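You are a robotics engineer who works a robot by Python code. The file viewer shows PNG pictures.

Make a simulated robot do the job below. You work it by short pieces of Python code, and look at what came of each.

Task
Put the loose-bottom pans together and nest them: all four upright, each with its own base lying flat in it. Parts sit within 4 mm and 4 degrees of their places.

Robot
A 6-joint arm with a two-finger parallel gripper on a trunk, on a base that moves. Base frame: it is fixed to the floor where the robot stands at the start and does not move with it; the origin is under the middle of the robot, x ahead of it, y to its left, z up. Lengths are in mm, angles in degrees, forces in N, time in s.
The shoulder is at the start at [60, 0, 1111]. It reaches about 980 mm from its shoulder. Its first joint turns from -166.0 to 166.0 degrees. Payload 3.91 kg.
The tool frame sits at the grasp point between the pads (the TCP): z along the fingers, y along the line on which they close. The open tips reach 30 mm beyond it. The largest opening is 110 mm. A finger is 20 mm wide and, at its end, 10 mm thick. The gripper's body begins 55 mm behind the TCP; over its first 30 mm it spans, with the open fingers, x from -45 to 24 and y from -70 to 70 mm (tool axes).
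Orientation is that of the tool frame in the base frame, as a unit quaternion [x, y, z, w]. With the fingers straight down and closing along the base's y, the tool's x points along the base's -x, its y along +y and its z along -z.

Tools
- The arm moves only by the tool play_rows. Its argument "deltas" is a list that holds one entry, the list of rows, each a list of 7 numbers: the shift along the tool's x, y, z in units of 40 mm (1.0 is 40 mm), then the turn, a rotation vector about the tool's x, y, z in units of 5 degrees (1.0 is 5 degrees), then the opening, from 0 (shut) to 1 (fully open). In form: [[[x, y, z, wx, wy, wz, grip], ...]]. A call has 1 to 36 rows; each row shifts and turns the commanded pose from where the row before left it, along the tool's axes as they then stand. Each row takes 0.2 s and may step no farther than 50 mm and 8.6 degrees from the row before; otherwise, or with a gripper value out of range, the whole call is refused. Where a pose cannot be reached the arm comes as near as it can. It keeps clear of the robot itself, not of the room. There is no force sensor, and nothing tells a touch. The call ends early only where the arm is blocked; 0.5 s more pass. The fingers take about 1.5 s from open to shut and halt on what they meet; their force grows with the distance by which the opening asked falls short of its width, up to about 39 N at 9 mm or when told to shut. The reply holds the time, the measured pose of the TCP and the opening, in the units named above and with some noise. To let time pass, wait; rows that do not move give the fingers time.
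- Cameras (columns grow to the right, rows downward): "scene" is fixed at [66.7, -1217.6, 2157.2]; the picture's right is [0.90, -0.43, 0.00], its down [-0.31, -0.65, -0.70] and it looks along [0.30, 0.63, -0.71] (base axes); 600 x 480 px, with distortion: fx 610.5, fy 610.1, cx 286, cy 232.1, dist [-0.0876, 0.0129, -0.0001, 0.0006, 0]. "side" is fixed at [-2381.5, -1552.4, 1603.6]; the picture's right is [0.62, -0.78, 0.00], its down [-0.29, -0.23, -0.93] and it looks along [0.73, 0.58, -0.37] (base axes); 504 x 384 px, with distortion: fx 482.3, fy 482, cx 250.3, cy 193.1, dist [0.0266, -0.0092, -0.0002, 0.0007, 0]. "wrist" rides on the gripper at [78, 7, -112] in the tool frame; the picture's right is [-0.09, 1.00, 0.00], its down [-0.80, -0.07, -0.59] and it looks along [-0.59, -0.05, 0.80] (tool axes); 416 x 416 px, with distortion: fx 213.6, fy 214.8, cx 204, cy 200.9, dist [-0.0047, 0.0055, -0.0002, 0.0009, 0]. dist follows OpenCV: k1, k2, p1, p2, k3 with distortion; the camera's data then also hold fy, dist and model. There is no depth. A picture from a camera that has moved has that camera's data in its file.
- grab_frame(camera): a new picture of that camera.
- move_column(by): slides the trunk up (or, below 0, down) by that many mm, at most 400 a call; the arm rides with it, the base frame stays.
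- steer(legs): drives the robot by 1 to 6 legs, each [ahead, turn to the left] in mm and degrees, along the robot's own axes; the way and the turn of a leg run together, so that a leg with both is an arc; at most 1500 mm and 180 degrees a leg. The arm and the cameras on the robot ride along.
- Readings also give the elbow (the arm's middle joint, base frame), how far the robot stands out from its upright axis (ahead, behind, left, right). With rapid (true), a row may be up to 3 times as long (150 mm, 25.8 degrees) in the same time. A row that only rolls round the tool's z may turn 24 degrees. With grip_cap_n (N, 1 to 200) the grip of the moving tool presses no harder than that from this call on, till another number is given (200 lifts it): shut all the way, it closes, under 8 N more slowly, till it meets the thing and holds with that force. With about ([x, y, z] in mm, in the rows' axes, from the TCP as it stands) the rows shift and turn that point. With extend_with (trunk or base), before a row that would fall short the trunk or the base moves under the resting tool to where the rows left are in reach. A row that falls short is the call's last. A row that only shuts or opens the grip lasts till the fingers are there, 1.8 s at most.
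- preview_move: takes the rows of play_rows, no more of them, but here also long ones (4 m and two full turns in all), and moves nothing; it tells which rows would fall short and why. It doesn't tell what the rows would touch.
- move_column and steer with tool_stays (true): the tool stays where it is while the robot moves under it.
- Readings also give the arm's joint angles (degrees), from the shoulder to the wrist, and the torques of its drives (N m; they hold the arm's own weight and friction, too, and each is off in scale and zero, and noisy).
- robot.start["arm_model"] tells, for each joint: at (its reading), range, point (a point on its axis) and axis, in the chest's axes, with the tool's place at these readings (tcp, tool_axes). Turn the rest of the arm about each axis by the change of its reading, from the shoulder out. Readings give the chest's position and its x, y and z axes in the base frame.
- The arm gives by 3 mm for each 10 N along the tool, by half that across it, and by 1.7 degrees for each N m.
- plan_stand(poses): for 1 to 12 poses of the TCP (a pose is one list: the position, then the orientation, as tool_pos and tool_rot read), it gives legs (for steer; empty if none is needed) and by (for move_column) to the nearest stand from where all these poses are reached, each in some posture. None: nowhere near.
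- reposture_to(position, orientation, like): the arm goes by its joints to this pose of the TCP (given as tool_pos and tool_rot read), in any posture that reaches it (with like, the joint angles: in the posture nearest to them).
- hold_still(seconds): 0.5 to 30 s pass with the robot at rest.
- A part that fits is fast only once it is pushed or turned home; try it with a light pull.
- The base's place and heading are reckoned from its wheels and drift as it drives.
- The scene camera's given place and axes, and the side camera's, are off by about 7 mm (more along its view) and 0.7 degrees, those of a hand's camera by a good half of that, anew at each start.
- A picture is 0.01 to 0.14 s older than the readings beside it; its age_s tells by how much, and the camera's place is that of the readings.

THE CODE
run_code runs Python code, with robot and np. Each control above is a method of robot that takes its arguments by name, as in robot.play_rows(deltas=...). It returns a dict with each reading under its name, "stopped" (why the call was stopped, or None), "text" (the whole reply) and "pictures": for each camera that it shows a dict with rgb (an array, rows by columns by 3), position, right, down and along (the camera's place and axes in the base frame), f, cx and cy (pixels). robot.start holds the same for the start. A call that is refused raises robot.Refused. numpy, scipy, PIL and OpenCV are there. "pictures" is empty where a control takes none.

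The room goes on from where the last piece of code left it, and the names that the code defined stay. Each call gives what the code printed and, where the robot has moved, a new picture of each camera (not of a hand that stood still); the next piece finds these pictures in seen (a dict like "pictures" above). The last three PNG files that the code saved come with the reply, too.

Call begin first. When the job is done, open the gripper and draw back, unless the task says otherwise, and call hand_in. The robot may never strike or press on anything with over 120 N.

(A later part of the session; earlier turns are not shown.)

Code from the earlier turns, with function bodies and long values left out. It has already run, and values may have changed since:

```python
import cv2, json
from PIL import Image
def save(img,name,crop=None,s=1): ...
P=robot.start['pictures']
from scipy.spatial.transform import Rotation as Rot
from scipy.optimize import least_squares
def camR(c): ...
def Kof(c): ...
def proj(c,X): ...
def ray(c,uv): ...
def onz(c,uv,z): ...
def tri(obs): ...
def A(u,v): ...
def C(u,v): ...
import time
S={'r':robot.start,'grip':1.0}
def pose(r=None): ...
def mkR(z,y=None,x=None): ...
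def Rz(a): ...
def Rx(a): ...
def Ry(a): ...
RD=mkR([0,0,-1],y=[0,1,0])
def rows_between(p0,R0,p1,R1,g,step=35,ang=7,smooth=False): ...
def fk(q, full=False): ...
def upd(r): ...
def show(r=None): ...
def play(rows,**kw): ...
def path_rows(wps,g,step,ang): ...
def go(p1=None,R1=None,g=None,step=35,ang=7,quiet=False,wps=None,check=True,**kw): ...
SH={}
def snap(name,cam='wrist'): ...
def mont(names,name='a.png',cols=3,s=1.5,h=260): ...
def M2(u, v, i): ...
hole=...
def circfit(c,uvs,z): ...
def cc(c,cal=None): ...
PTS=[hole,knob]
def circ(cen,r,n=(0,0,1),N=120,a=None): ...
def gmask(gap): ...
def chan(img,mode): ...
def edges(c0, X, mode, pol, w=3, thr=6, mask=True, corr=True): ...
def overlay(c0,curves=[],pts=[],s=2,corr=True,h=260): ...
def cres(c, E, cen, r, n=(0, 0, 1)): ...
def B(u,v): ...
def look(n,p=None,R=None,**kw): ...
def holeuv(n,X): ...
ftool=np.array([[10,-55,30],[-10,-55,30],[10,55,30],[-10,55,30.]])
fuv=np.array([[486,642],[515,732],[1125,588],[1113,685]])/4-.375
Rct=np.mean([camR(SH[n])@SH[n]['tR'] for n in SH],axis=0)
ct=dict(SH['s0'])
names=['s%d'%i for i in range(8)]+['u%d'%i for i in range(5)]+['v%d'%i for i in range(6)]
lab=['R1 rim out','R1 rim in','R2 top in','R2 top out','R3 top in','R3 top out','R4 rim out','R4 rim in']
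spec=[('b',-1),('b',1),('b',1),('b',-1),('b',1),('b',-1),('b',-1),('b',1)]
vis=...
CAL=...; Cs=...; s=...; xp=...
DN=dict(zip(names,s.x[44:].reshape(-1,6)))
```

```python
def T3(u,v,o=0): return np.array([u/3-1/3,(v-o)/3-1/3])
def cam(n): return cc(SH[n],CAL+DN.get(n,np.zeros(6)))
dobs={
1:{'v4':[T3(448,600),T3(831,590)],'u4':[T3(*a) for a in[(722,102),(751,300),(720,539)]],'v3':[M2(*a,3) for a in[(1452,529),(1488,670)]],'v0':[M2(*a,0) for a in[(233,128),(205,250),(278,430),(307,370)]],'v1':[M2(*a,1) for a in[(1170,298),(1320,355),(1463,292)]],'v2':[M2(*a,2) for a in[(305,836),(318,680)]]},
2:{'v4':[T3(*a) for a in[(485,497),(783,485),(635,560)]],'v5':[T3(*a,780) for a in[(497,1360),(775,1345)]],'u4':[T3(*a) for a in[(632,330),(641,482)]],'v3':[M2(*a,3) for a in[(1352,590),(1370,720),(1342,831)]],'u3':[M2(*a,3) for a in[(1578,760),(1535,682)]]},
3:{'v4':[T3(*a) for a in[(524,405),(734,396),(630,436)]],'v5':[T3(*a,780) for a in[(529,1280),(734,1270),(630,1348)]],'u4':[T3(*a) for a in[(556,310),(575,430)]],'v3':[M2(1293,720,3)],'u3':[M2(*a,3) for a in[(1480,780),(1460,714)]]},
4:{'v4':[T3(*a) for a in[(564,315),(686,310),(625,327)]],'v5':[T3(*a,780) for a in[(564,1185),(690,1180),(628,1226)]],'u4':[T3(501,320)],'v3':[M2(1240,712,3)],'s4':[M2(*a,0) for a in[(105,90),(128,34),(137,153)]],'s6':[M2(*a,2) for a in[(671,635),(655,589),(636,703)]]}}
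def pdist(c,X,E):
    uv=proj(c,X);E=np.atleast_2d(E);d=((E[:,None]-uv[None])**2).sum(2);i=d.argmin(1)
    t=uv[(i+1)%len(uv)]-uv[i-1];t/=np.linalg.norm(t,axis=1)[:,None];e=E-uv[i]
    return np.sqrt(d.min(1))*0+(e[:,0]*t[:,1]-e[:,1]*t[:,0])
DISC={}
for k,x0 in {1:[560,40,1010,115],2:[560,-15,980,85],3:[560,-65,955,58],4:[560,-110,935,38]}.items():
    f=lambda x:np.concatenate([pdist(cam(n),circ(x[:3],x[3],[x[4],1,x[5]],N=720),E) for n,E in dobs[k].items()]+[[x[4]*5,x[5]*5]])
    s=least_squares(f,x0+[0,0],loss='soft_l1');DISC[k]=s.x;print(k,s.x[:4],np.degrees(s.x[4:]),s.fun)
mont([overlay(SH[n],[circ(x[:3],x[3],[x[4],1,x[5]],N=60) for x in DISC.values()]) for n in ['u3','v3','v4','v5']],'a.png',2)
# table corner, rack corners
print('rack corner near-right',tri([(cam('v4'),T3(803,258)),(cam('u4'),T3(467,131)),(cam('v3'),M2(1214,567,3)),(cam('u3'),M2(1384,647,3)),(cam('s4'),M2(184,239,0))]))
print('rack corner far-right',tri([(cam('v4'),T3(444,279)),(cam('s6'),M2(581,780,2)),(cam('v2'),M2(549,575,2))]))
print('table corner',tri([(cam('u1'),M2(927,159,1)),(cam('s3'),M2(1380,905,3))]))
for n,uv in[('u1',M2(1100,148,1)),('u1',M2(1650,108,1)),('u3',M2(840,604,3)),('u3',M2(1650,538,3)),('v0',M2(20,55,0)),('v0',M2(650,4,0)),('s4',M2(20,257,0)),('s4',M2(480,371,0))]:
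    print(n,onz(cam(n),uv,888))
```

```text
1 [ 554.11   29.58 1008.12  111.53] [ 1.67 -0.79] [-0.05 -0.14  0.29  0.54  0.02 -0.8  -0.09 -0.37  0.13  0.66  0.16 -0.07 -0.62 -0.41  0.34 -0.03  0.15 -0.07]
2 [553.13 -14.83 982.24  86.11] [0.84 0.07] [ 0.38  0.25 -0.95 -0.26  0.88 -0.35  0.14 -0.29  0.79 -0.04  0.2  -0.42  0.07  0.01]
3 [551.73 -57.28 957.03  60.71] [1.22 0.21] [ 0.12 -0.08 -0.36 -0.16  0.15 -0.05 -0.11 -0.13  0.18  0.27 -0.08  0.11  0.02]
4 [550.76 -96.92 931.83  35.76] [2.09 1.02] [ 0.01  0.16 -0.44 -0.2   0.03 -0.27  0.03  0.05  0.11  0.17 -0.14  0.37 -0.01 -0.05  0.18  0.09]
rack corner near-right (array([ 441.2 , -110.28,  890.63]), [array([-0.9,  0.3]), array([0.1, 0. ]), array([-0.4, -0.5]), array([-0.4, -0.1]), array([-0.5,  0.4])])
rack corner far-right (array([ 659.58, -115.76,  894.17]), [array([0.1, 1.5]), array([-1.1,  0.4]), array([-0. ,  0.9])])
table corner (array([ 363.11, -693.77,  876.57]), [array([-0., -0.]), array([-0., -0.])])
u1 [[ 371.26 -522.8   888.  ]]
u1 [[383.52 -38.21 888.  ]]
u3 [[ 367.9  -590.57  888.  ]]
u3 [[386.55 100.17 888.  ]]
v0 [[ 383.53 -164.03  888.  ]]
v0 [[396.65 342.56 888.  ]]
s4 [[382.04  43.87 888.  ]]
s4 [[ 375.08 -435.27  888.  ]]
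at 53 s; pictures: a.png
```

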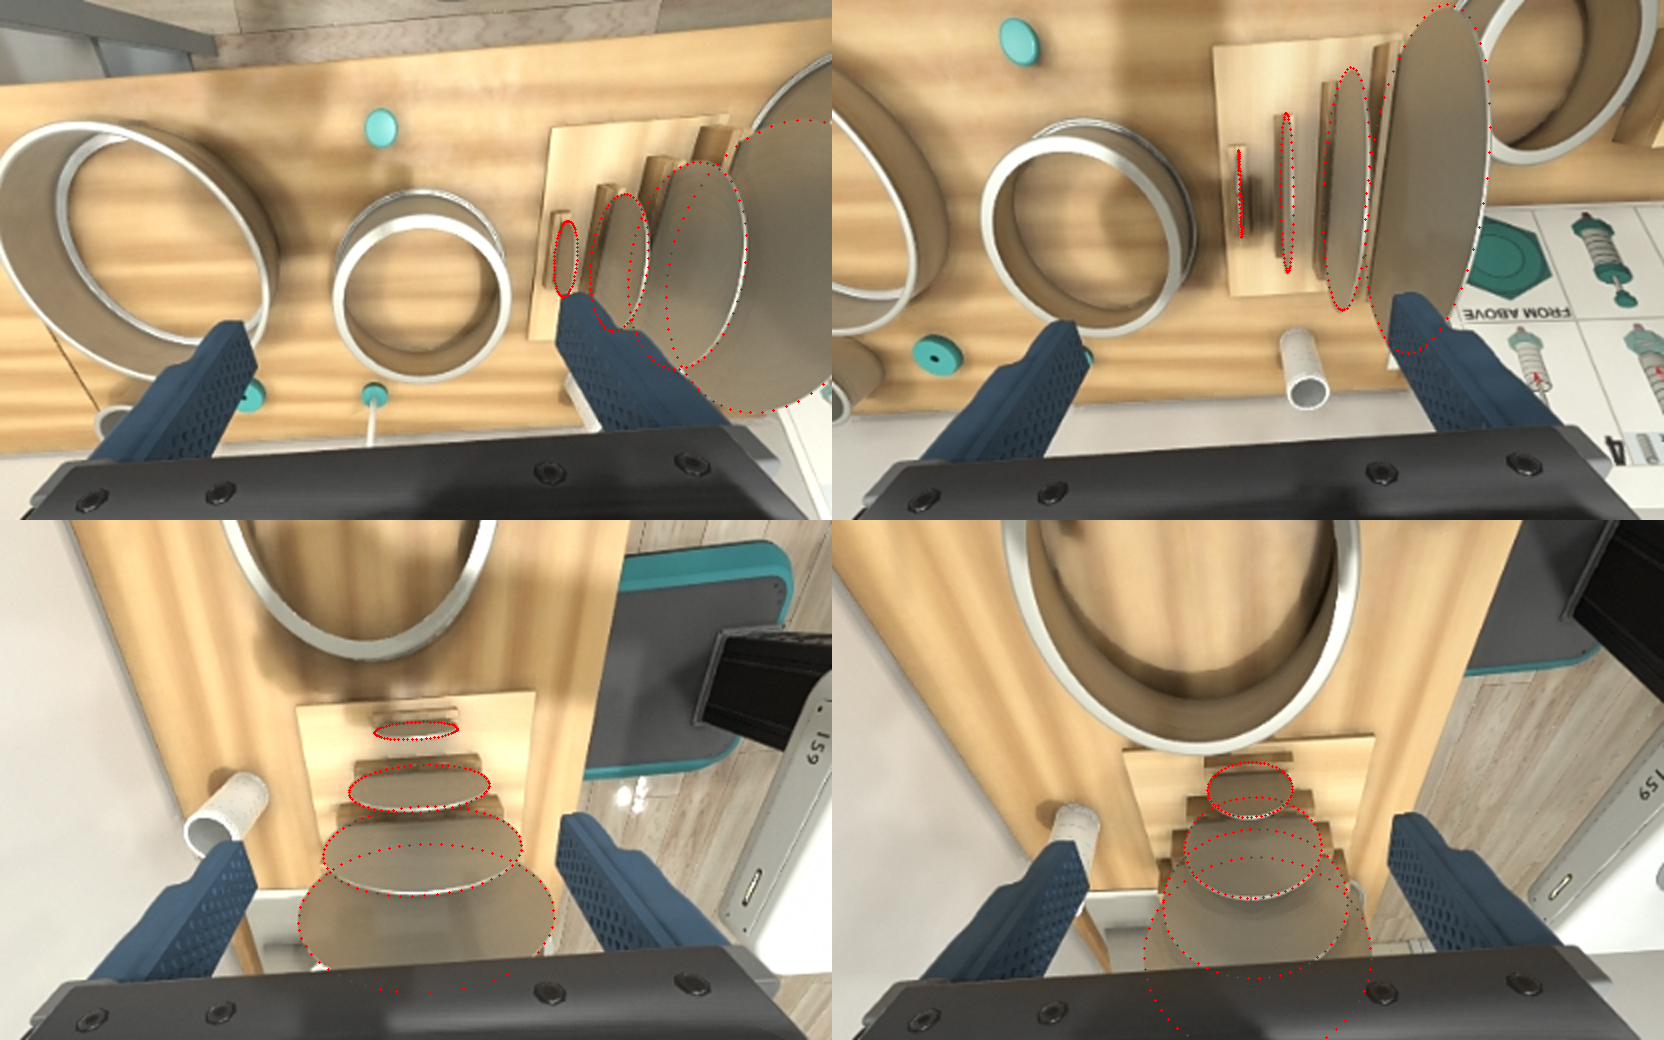

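```python
go([520,-230,1250],Rz(0)@RD)
go([380,0,1250],RD)
r=upd(robot.steer(legs=[[0,-85],[310,0],[0,55]]))
print(r['text'])
S['cp'],S['cR']=pose()
```

```text
t 56.4 pos [ 520.2 -231.2 1250.9] err [ 0.2 -1.2  0.9] rerr [0. 0. 0.] gap 109.9 q [26.7, 15.6, 0.0, 84.8, 0.0, 79.6, -26.7] stop None
t 58.4 pos [ 379.     1.2 1250.3] err [-1.   1.2  0.3] rerr [-0.11  0.    0.11] gap 109.9 q [-0.2, -12.6, 0.0, 116.6, -0.2, 76.0, 0.1] stop None
clock: 67.6
tool_pos: [354.6, -498.3, 1251.9]
tool_rot: [0.26, 0.966, 0.001, -0.002]
finger_gap: 109.9
joint angles: [0.1, -12.4, 0.0, 116.4, 0.2, 76.2, -0.3]
joint torques: [-0.29, -6.57, -0.34, -9.2, -0.14, -0.04, 0.05]
elbow: [35.7, -313.5, 1510.9]
trunk travel left (down, up): [-536.0, 74.0]
robot x, y, heading: [31.6, -308.9, -30.8]
stands out: [424.0, 260.0, 263.0, 263.0]
chest position: [28.0, -307.5, 1110.8]
chest axes: [[0.8628, -0.5055, -0.0001], [0.5055, 0.8628, -0.0002], [0.0002, 0.0001, 1.0]]
at 68 s; pictures: scene, wrist, side
```

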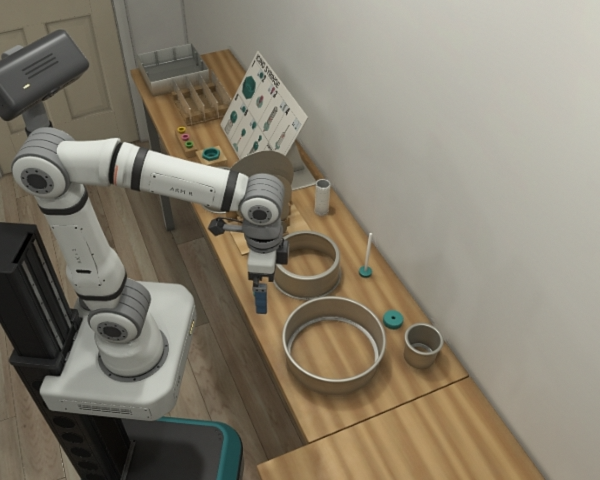

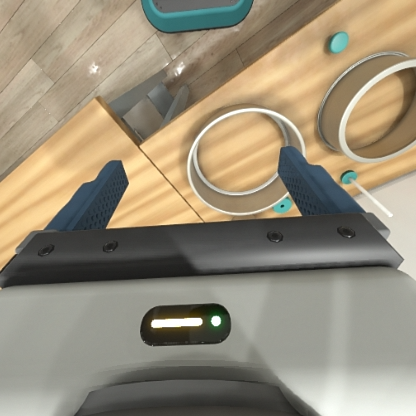

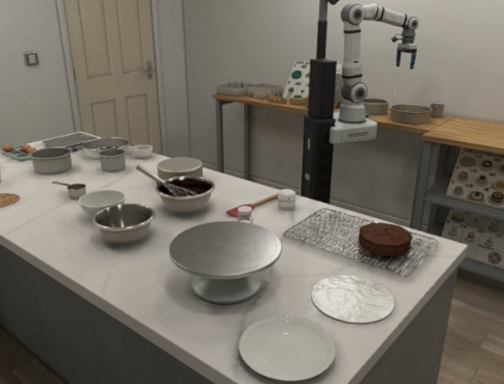

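```python
look('w0',[300,-800,1120],RD)
look('w1',[330,-760,1120],Rz(-90)@RD)
look('w2',[500,-500,1180],Rz(-30)@RD)
look('w3',[690,-610,1080],Rz(-30)@RD)
look('w4',[660,-620,1060],Rz(-110)@RD)
go([560,-480,1150],Rz(-30)@RD,quiet=True)
look('w5',[570,-250,1150],Rz(-10)@RD)
mont(['w0','w1','w2','w5'],'a.png',2,2)
mont(['w3','w4'],'b.png',1,3)
```

```text
w0 [ 299.2 -799.  1119.3] tp-cp [-0.8  1.  -0.7] cam-cp [  79.3    6.2 -109.8] cam-fk [ 349.79  -26.44 -111.27] [34.3, 19.8, 0.0, 99.9, 0.1, 60.3, -64.4]
w1 [ 328.7 -759.9 1117.8] tp-cp [-1.3  0.1 -2.2] cam-cp [  76.6    5.  -110.3] cam-fk [ -26.88 -226.68 -111.42] [29.0, 17.2, 0.0, 103.8, -0.1, 58.9, 30.8]
w2 [ 499.4 -502.1 1180.1] tp-cp [-0.6 -2.1  0.1] cam-cp [  77.54    4.31 -110.8 ] cam-fk [ 100.89 -220.01 -111.1 ] [-9.0, 8.8, 0.0, 105.1, 0.2, 66.2, 8.5]
w3 [ 686.4 -612.7 1077.7] tp-cp [-3.6 -2.7 -2.3] cam-cp [  79.52    2.93 -107.4 ] cam-fk [ 131.64 -329.87 -109.4 ] [-6.1, 44.2, 0.0, 65.3, 0.1, 70.5, 5.6]
w4 [ 659.  -621.6 1058.4] tp-cp [-1.  -1.6 -1.6] cam-cp [  77.18    6.81 -109.7 ] cam-fk [-279.17  -90.07 -111.9 ] [-4.3, 41.7, 0.0, 73.1, 0.2, 65.3, 84.0]
w5 [ 569.5 -250.1 1149.7] tp-cp [-0.5 -0.1 -0.3] cam-cp [  78.43    7.7  -110.7 ] cam-fk [  57.73 -239.57 -110.49] [-40.6, 16.4, 0.0, 99.8, -0.2, 63.8, 20.6]
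at 88 s; pictures: scene, wrist, side, a.png, b.png
```

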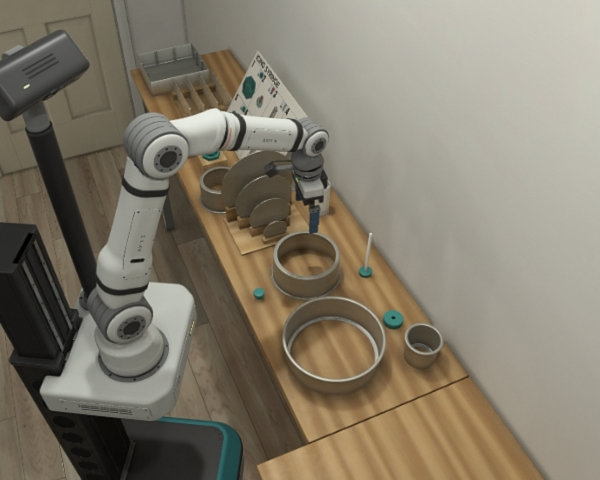

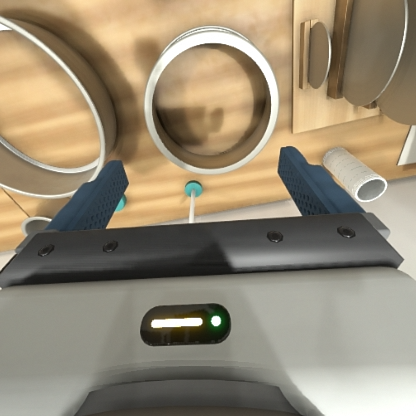

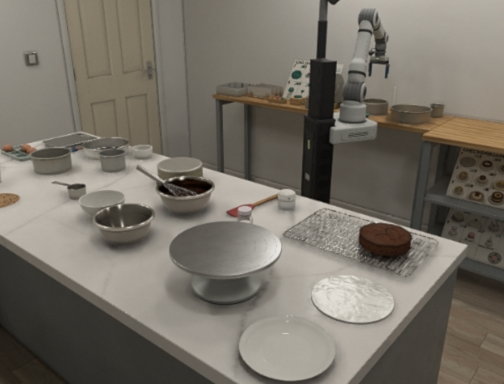

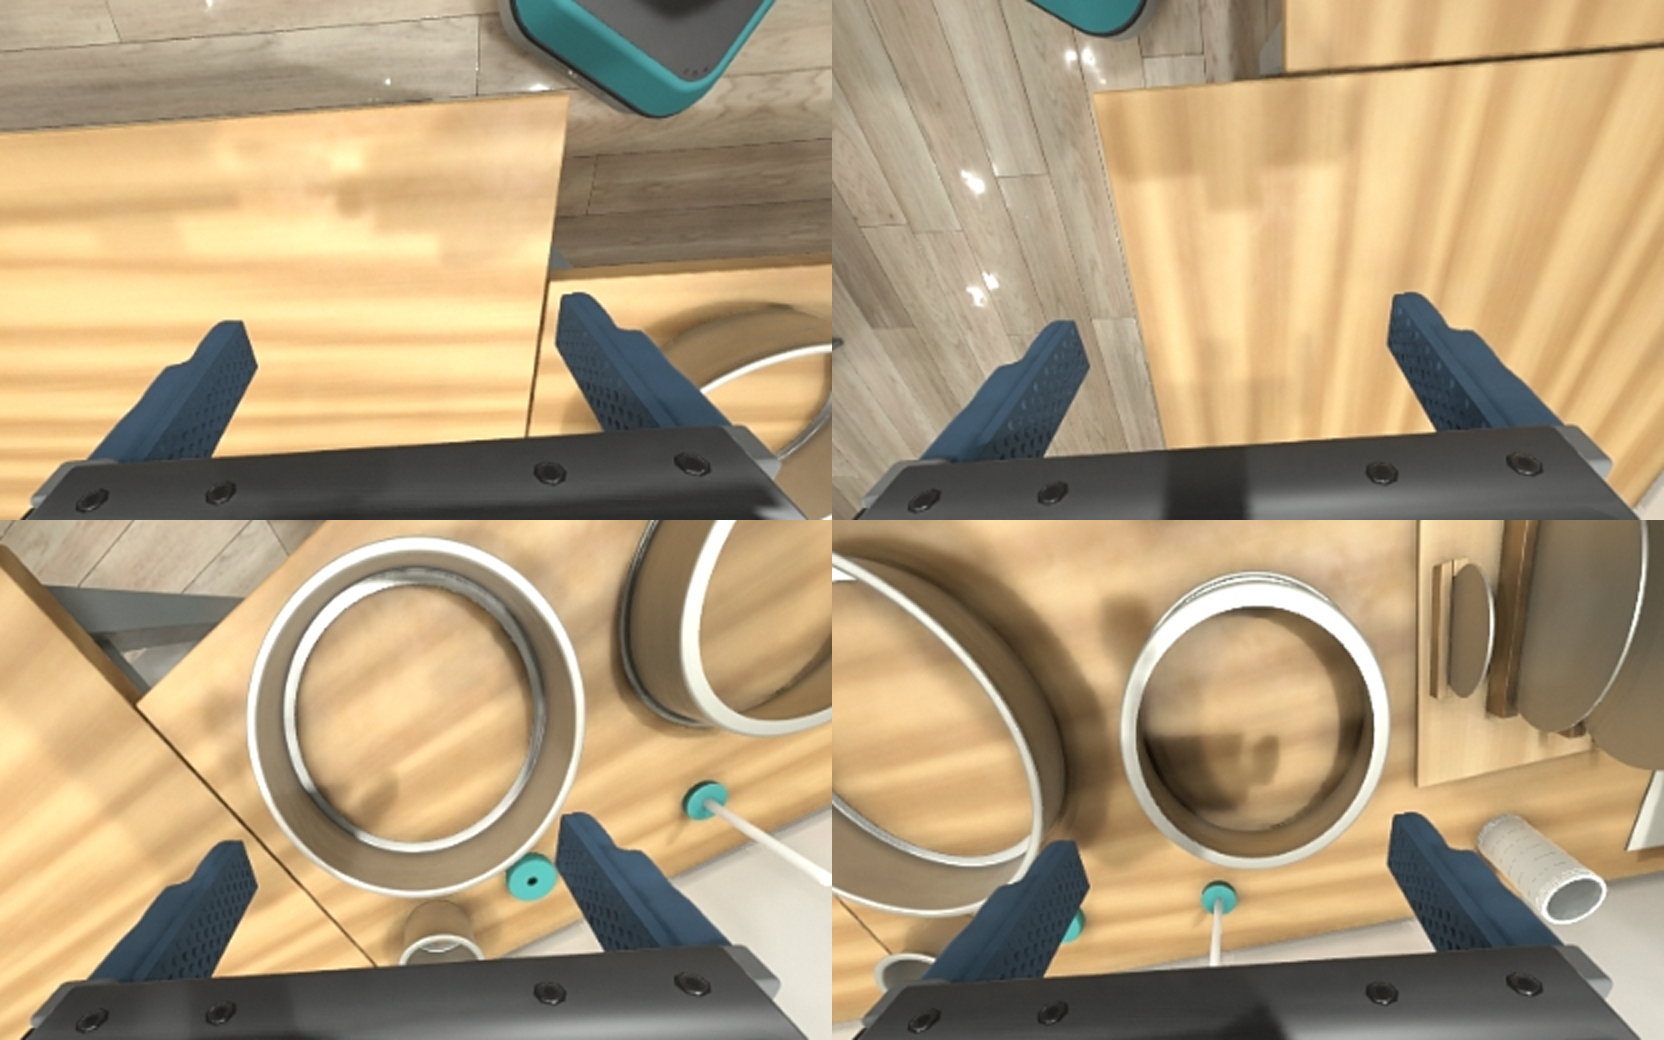

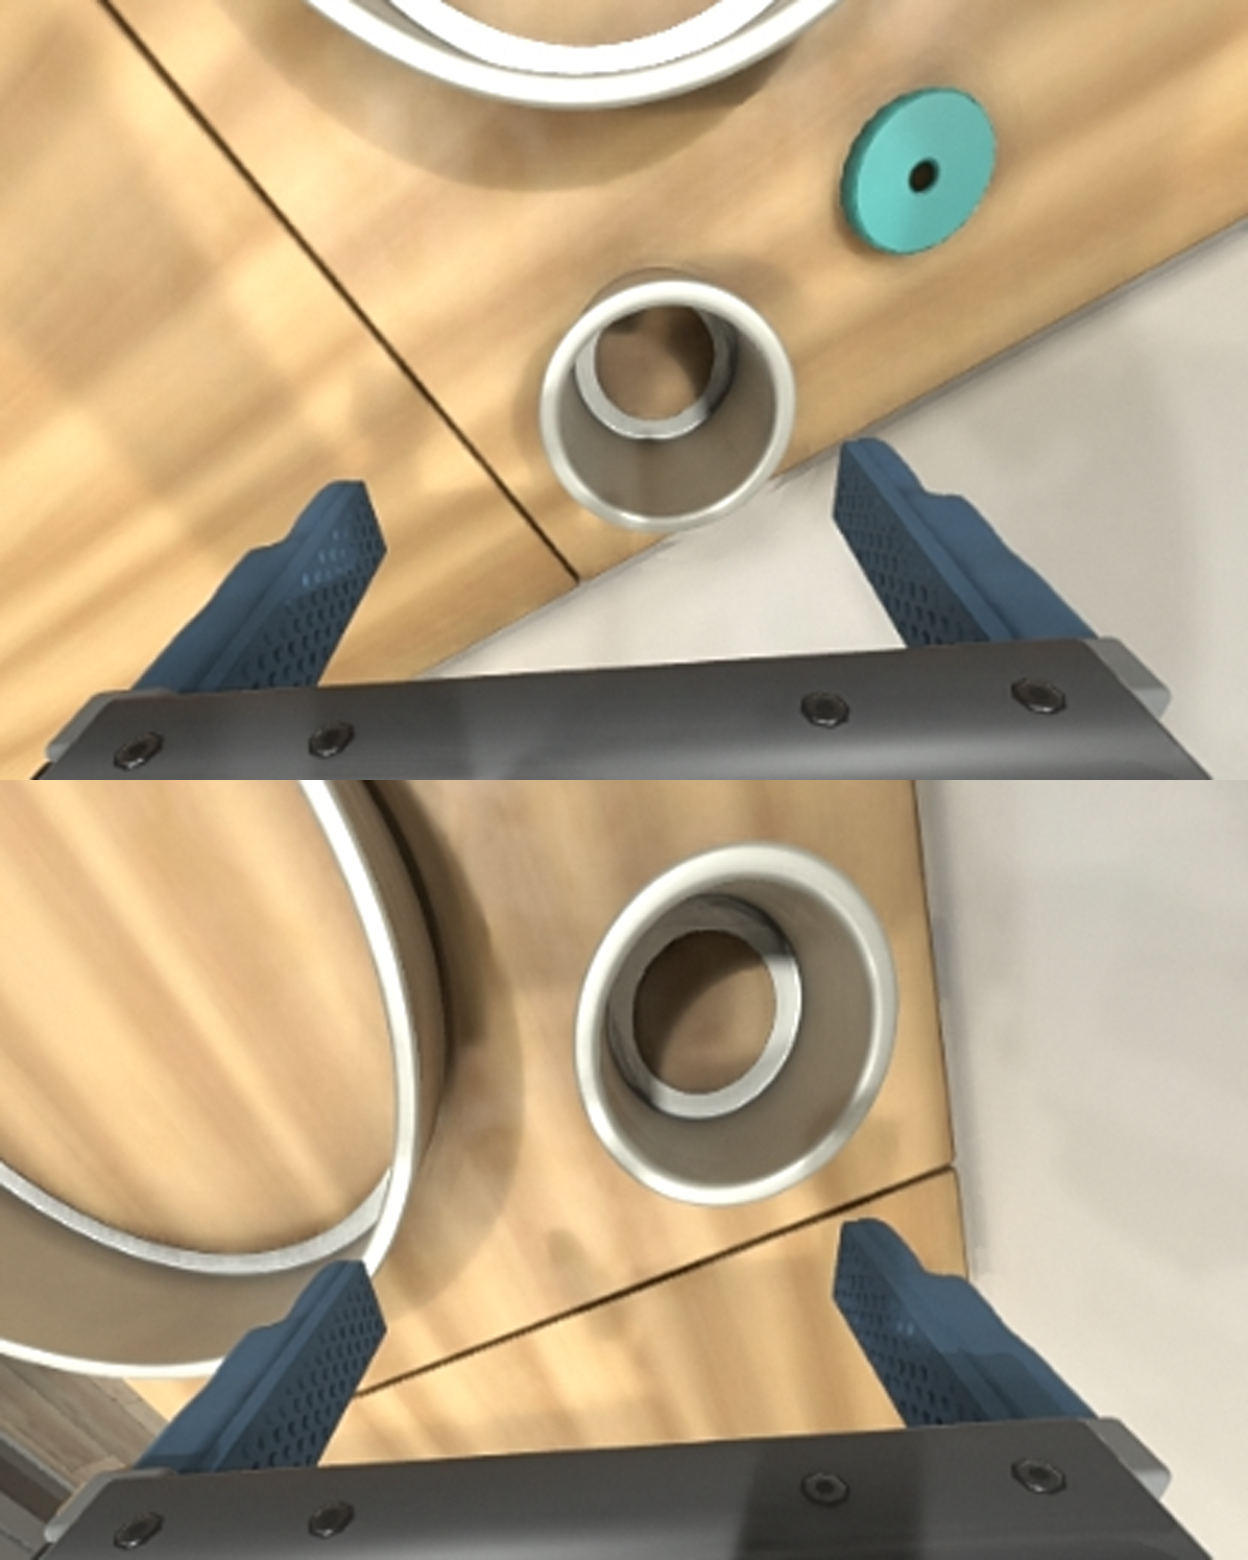

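```python
def fitcirc(ns,cen,r,mode,pol,free='xy',ws=(5,3,2,2),thr=8,n=(0,0,1),N=90,verbose=True,sel=None):
    x=np.r_[cen,r].astype(float);idx=[i for i,ch in enumerate('xyzr') if ch in free]
    for w in ws:
        X=circ(x[:3],x[3],n,N=N)
        ob=[(k,edges(SH[k],X,mode,pol,w=w,thr=thr)) for k in ns];ob=[o for o in ob if len(o[1])>3]
        def f(v):
            y=x.copy();y[idx]=v
            return np.concatenate([cres(cc(SH[k]),E,y[:3],y[3],n) for k,E in ob])
        s=least_squares(f,x[idx],loss='cauchy',f_scale=.5);x[idx]=s.x
    if verbose:print(ns,x,'n',len(s.fun),'med',np.round(np.median(abs(s.fun)),2))
    return x
print(circfit(cc(SH['w2']),[M2(*a,2) for a in[(247,720),(410,537),(586,705),(415,897)]],962))
a=fitcirc(['w2'],[519,-507,962],121.25,'b',-1,'xy',ws=(8,5,3,2))
a=fitcirc(['w2','w3','w4','w5'],a[:3],121.25,'b',-1,'xyzr')
b=fitcirc(['w5'],[577.4,-242.1,964],77.7,'b',1,'xy',ws=(8,5,3,2))
b=fitcirc(['w2','w5'],b[:3],77.7,'b',1,'xyzr')
for n,uvs in[('w3',[T3(*a) for a in[(540,410),(668,281),(797,400),(665,533)]]),('w4',[T3(*a,780) for a in[(574,1045),(752,842),(898,1000),(720,1205)]])]: print('rim',circfit(cc(SH[n]),uvs,962))
for n,uvs in[('w3',[T3(*a) for a in[(595,360),(714,360),(655,420)]]),('w4',[T3(*a,780) for a in[(633,1020),(710,930),(776,1005),(698,1093)]])]: print('ledge in',circfit(cc(SH[n]),uvs,890))
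for n,uvs in[('w3',[T3(*a) for a in[(576,365),(735,355),(655,440)]]),('w4',[T3(*a,780) for a in[(609,1025),(712,894),(801,1000),(698,1118)]])]: print('ledge out',circfit(cc(SH[n]),uvs,890))
print('corner2',tri([(cc(SH['w0']),M2(569,95,0)),(cc(SH['w1']),M2(1094,94,1))]))
print('corner1',tri([(cc(SH['w0']),M2(550,282,0)),(cc(SH['w1']),M2(1286,71,1)),(cc(SH['w2']),M2(138,706,2))]))
print('seam end',tri([(cc(SH['w3']),T3(579,580)),(cc(SH['w4']),T3(953,1167,780))]))
for n,uv in[('w0',M2(10,134,0)),('w0',M2(300,114,0)),('w0',M2(569,95,0)),('w1',M2(1094,94,1)),('w1',M2(1130,270,1)),('w1',M2(1165,445,1))]: print(onz(cc(SH[n]),uv,888))
```

```text
(array([ 520.49, -504.71]), np.float64(121.85546626251204))
['w2'] [ 519.89 -505.31  962.    121.25] n 86 med 0.14
['w2', 'w3', 'w4', 'w5'] [ 519.84 -505.22  962.54  121.12] n 153 med 0.2
['w5'] [ 579.45 -239.95  964.     77.7 ] n 90 med 0.06
['w2', 'w5'] [ 579.59 -239.97  962.99   77.94] n 123 med 0.13
rim (array([ 710.08, -600.49]), np.float64(45.451498476065034))
rim (array([ 709.65, -600.77]), np.float64(45.67307071841813))
ledge in (array([ 709.38, -600.62]), np.float64(26.590229124109428))
ledge in (array([ 709.74, -600.62]), np.float64(26.780204378021516))
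ledge out (array([ 710.31, -600.79]), np.float64(35.526574317250834))
ledge out (array([ 709.84, -600.39]), np.float64(36.27408495656769))
corner2 (array([ 243.3 , -687.86,  888.64]), [array([ 0.4, -0.4]), array([0.5, 0.4])])
corner1 (array([ 367.92, -686.21,  886.  ]), [array([ 0. , -0.7]), array([ 1. , -0.6]), array([-0.4,  0.1])])
seam end (array([ 791.11, -704.24,  877.65]), [array([-0.2,  0.4]), array([-0.4, -0.5])])
[[  232.5  -1060.26   888.  ]]
[[ 238.24 -863.65  888.  ]]
[[ 243.75 -688.16  888.  ]]
[[ 242.66 -687.39  888.  ]]
[[ 238.33 -801.86  888.  ]]
[[ 230.24 -989.82  888.  ]]
at 88 s; pictures: none, as the robot has not moved
```

```python
R1c=np.array([519.85,-505.25]);R2c=np.array([579.5,-240.0]);R4c=np.array([709.85,-600.6])
fitcirc(['w2','w3','w4','w5'],[*R1c,890],103,'rb',-1,'zr',ws=(2,2,1.5))
fitcirc(['w2','w3','w4','w5'],[*R1c,890],112.5,'b',-1,'zr',ws=(2,2,1.5))
fitcirc(['w3','w4'],[*R4c,890],36,'b',-1,'r',ws=(2,2,1.5))
fitcirc(['w3','w4'],[*R4c,890],26.7,'b',1,'r',ws=(2,2,1.5))
fitcirc(['w3','w4'],[*R4c,962],39.3,'b',1,'xyzr',ws=(2,2,1.5))
fitcirc(['w3','w4'],[*R4c,962],45.3,'b',-1,'xyzr',ws=(2,2,1.5))
c=SH['u2'];o=np.array([577.3,-242.1])
im=overlay(c,[circ([*o,z],r,N=40) for z,r in[(964,87.7),(961,89),(891,96)]],s=8)
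Image.fromarray(im[8*50:8*185,8*245:8*400]).save('a.png')
save(SH['u2']['rgb'],'b.png',(245,50,400,185),8)
save(SH['w4']['rgb'],'c.png',(180,10,310,150),8)
```

```text
['w2', 'w3', 'w4', 'w5'] [ 519.85 -505.25  888.38  102.78] n 156 med 0.21
['w2', 'w3', 'w4', 'w5'] [ 519.85 -505.25  892.11  111.51] n 146 med 0.27
['w3', 'w4'] [ 709.85 -600.6   890.     35.84] n 97 med 0.17
['w3', 'w4'] [ 709.85 -600.6   890.     26.87] n 166 med 0.33
['w3', 'w4'] [ 709.   -600.63  960.47   40.1 ] n 159 med 0.26
['w3', 'w4'] [ 709.39 -600.65  962.18   45.02] n 157 med 0.12
at 88 s; pictures: a.png, b.png, c.png
```

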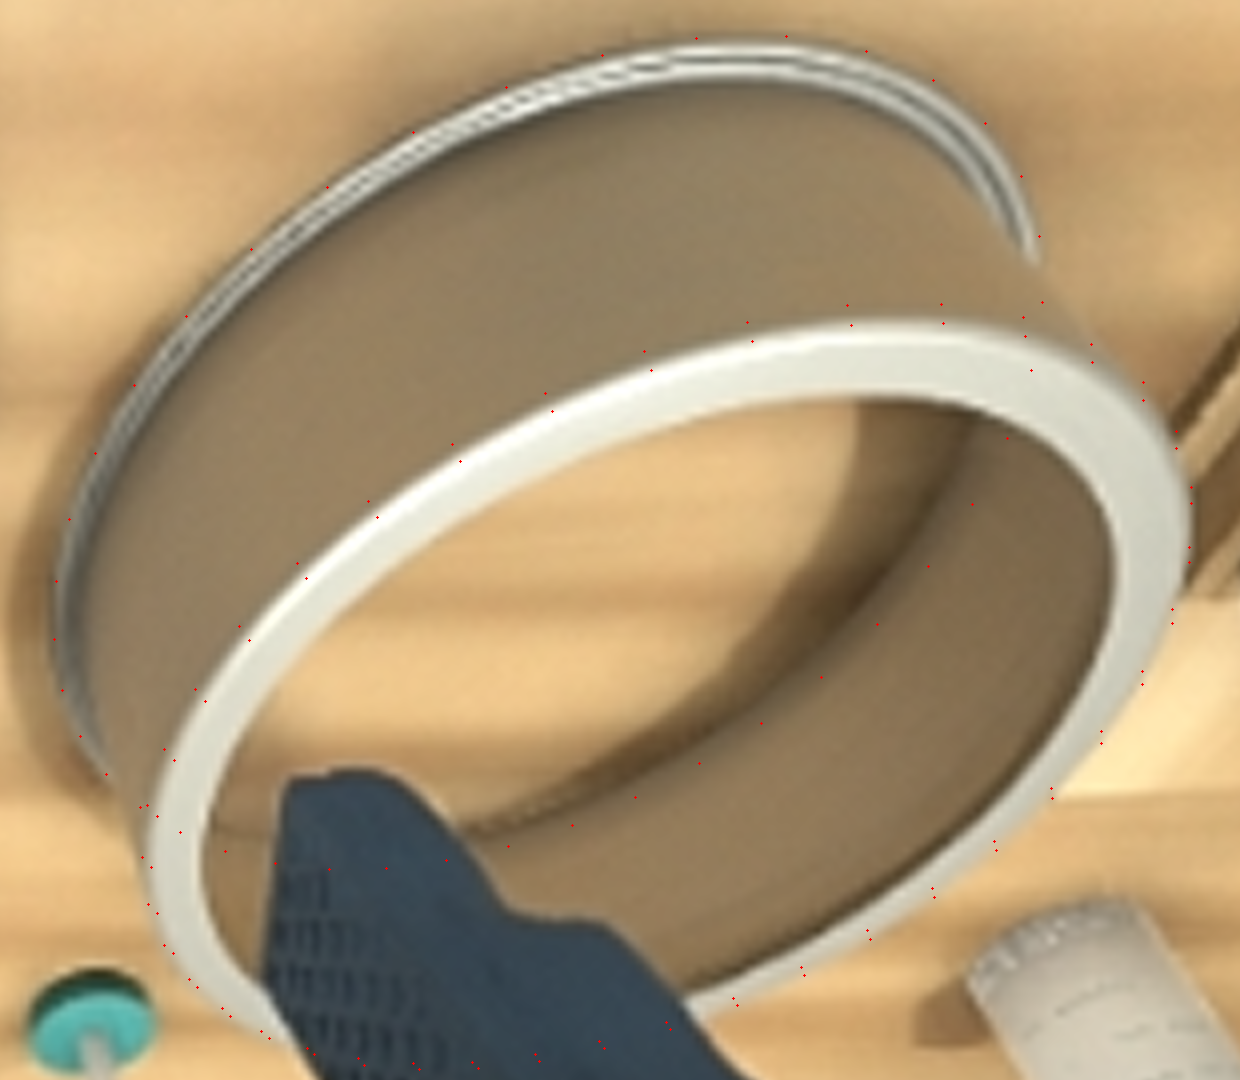

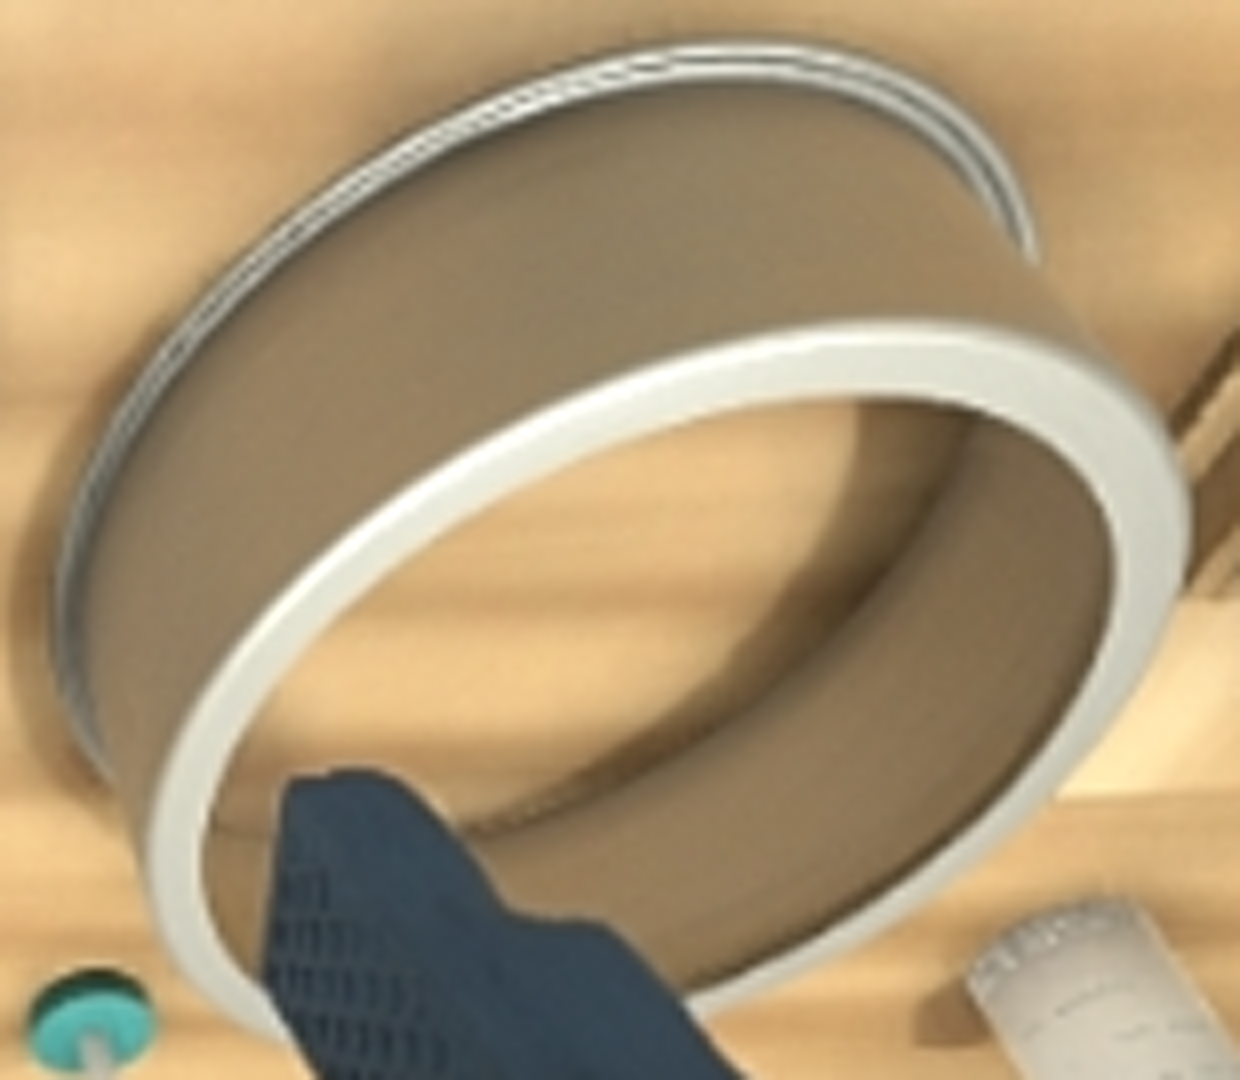

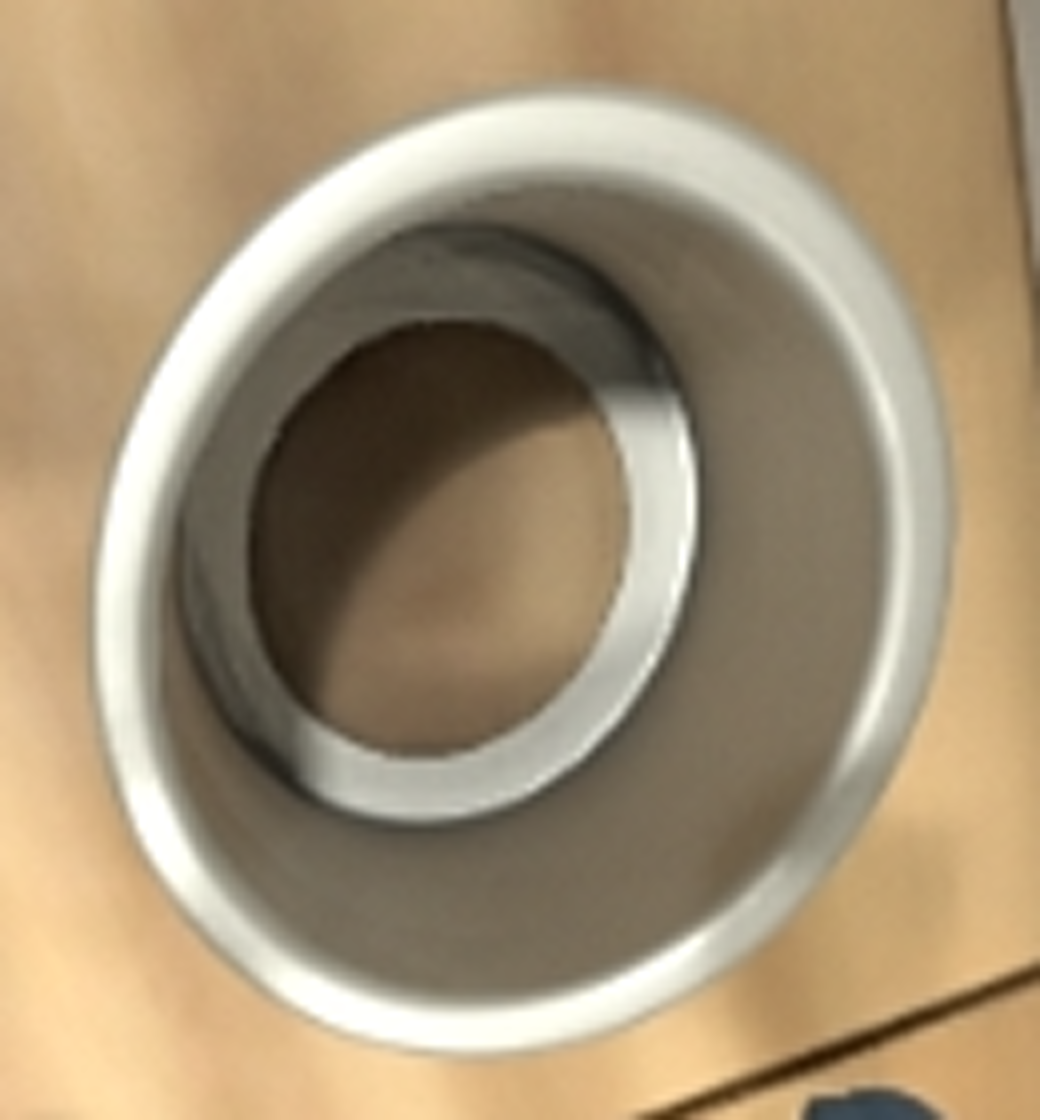

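```python
ZT=888.
_n=[n for n in SH if n!='t']
Rct=np.mean([camR(SH[n])@SH[n]['tR'] for n in _n],axis=0);u,_,vt=np.linalg.svd(Rct);Rct=u@vt
Pct=np.mean([SH[n]['tR'].T@(SH[n]['position']-SH[n]['tp']) for n in _n],axis=0);print(Pct)
def campose(c):
    R=camR(c).T@Rct;return c['position']-R@Pct,R
def meas(n='t',hold=.5):
    if hold: upd(robot.hold_still(seconds=hold))
    c=snap(n);p,R=campose(c);p=.7*p+.3*c['tp']
    c['mp'],c['mR']=p,R;c['q']=S['r']['joint angles'];c['tq']=S['r']['joint torques']
    return p,R
def sync(n='t'):
    S['cp'],S['cR']=meas(n)
def gop(p=None,R=None,n='t',tol=.8,**kw):
    p=S['cp'].copy() if p is None else np.array(p,float);R=S['cR'].copy() if R is None else R
    go(p,R,quiet=True,**kw);sync(n)
    for i in range(2):
        e=S['cp']-p;a=np.degrees(Rot.from_matrix(S['cR']@R.T).as_rotvec())
        if np.linalg.norm(e)<tol and np.linalg.norm(a)<.3: break
        if np.linalg.norm(e)>10: print('LARGE ERR',e);break
        go(p,R,quiet=True);sync(n)
    print('at',S['cp'],'e',S['cp']-p,'a',np.degrees(Rot.from_matrix(S['cR']@R.T).as_rotvec()),'gap',S['r']['finger_gap'],'q',S['r']['joint angles'])
def grip(mm,n=2,**kw):
    S['grip']=float(np.clip(mm/110,0,1));r=play([[0,0,0,0,0,0,S['grip']]]*n,**kw);print('gap',r['finger_gap'],'pos',r['tool_pos'],'tq',r['joint torques'])
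def views(name='a.png',cen=None,half=70,s=5,sh=50):
    # enlarged scene and side crops round a point
    cen=S['cp'] if cen is None else cen;out=[]
    for k,h,off in(('scene',half,(3.5,5)),('side',sh,(-2,-1.3))):
        c=snap('_'+k,k);uv=proj(c,cen)[0]+off;H,W=c['rgb'].shape[:2]
        u=int(np.clip(uv[0],h,W-h));v=int(np.clip(uv[1],h,H-h))
        out.append(cv2.resize(c['rgb'][v-h:v+h,u-h:u+h],(700,700),interpolation=cv2.INTER_CUBIC))
    Image.fromarray(np.hstack(out)).save(name)
sync()
grip(44)
g2=np.array([R2c[0],R2c[1]-83.3])
gop([*g2,1030],RD,n='x0')
fitcirc(['x0'],[*R2c,964],77.7,'b',1,'xy')
gop([*g2,959],RD,n='x1',step=15)
mont(['x0','x1'],'b.png',2,2);views()
```

```text
[  77.95    6.72 -111.15]
gap 44.3 pos [569.8, -250.1, 1149.6] tq [-0.29, -17.41, -0.19, -8.86, -0.08, -0.01, 0.01]
at [ 579.23 -322.83 1030.55] e [-0.27  0.47  0.55] a [-0.2  -0.17  0.17] gap 44.3 q [-32.2, 24.8, 0.0, 107.9, -0.2, 47.2, 1.8]
['x0'] [ 579.07 -241.58  964.     77.7 ] n 5 med 0.08
at [ 579.82 -322.77  958.49] e [ 0.32  0.53 -0.51] a [-0.06  0.09 -0.18] gap 44.3 q [-32.1, 31.8, 0.0, 110.0, 0.0, 38.4, 1.9]
at 96 s; pictures: scene, wrist, side, b.png, a.png
```

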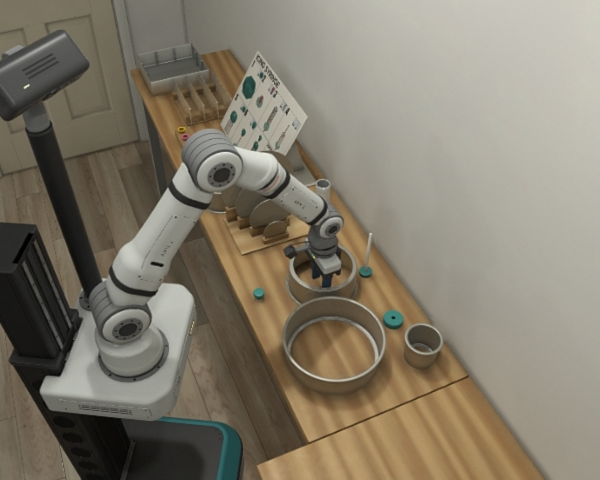

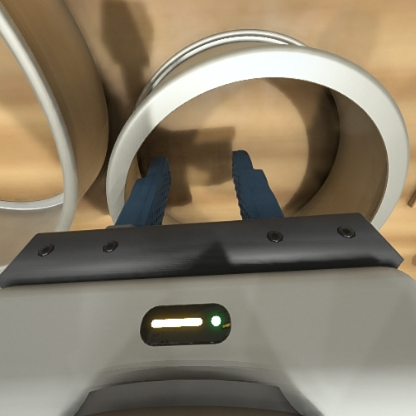

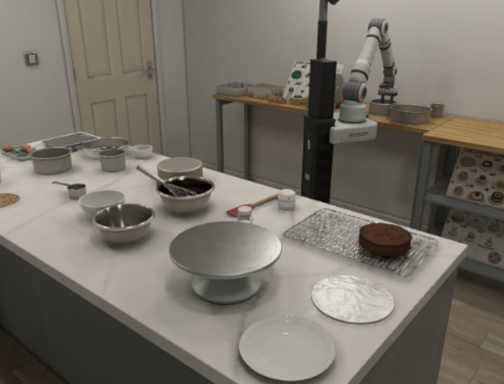

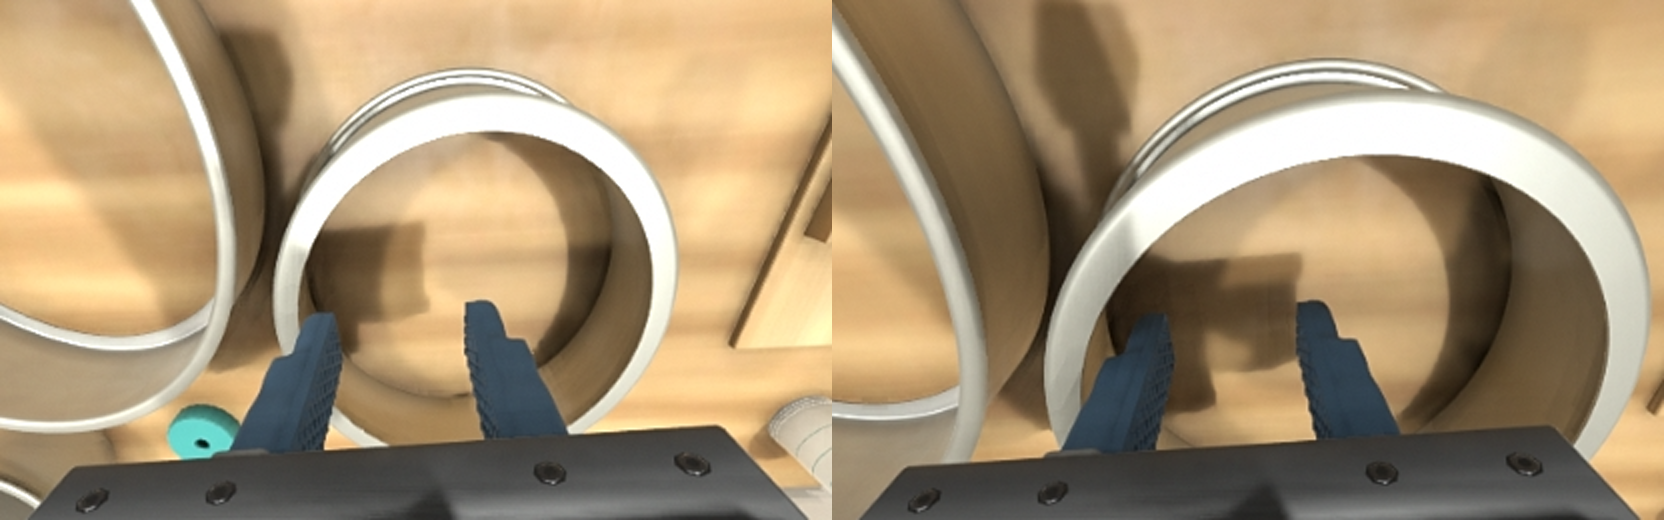

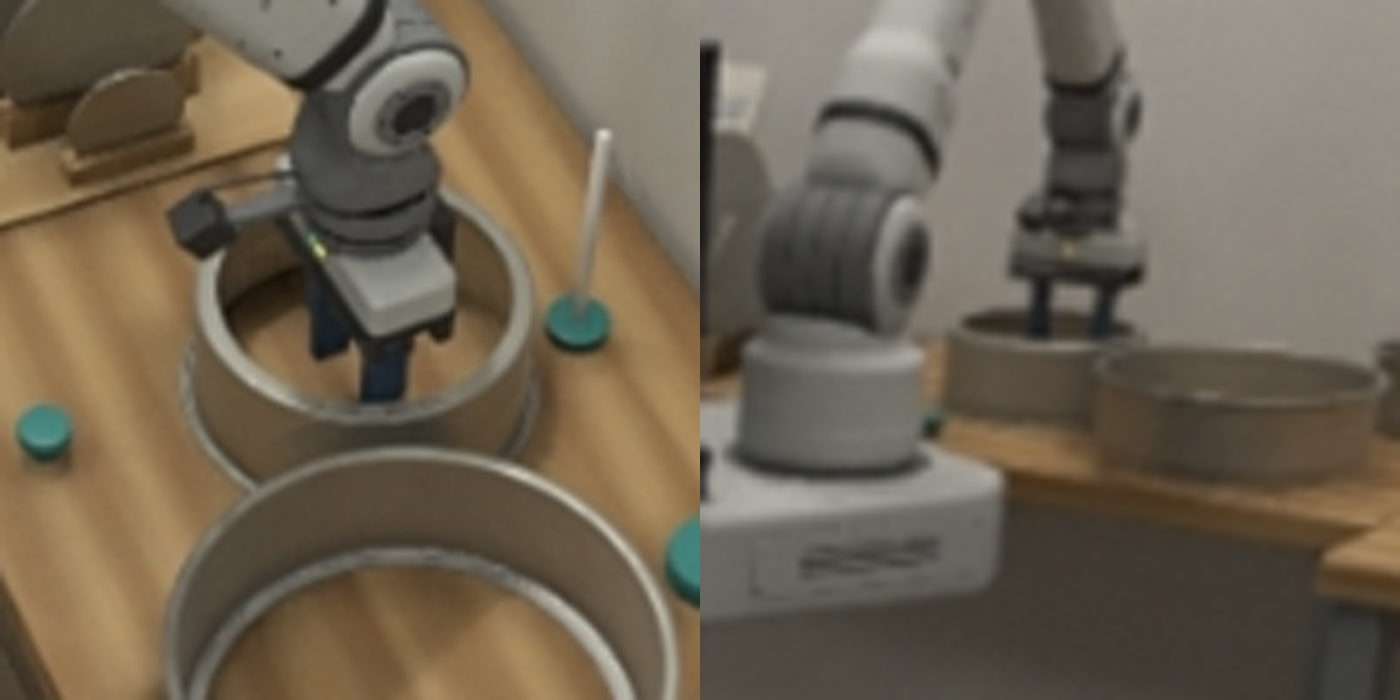

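```python
for n,uvs in[('x0',[M2(*a,0) for a in[(305,270),(480,131),(652,270),(600,400)]]),('x1',[M2(*a,1) for a in[(1082,380),(1370,154),(1607,330)]])]:
    q=circfit(cc(SH[n]),uvs,964);print(n,q);fitcirc([n],[*q[0],964],77.7,'b',1,'xy')
go([*g2,1030],step=15)
gop([560,-300,1160],RD,n='x2')
b=fitcirc(['x2'],[*q[0],964],77.7,'b',1,'xy');a=fitcirc(['x2'],[*R1c,962],121.2,'b',-1,'xy')
mont([overlay(SH['x2'],[circ(b[:3],b[3],N=40),circ(a[:3],a[3],N=40),circ([*R2c,964],77.7,N=20)],s=3)],'a.png',1)
im=np.hstack([P['scene']['rgb'][130:420,170:470],snap('_s','scene')['rgb'][130:420,170:470]]);save(im,'b.png',s=2.5)
```

```text
x0 (array([ 600.95, -292.7 ]), np.float64(77.70555985541121))
['x0'] [ 600.68 -293.07  964.     77.7 ] n 51 med 0.24
x1 (array([ 601.14, -292.67]), np.float64(78.11849372390328))
['x1'] [ 600.65 -292.4   964.     77.7 ] n 37 med 0.46
t 97.5 pos [ 578.5 -323.5 1030.5] err [-1.  -0.2  0.5] rerr [0.06 0.03 0.06] gap 44.3 q [-31.9, 24.8, 0.0, 108.0, 0.0, 47.4, 1.7] stop None
at [ 560.75 -300.45 1159.57] e [ 0.75 -0.45 -0.43] a [-0.06  0.09  0.3 ] gap 44.3 q [-34.8, 14.0, 0.0, 101.5, 0.0, 64.7, 4.1]
['x2'] [ 600.94 -293.24  964.     77.7 ] n 66 med 0.06
['x2'] [ 520.59 -505.    962.    121.2 ] n 45 med 0.27
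at 101 s; pictures: scene, wrist, side, a.png, b.png
```

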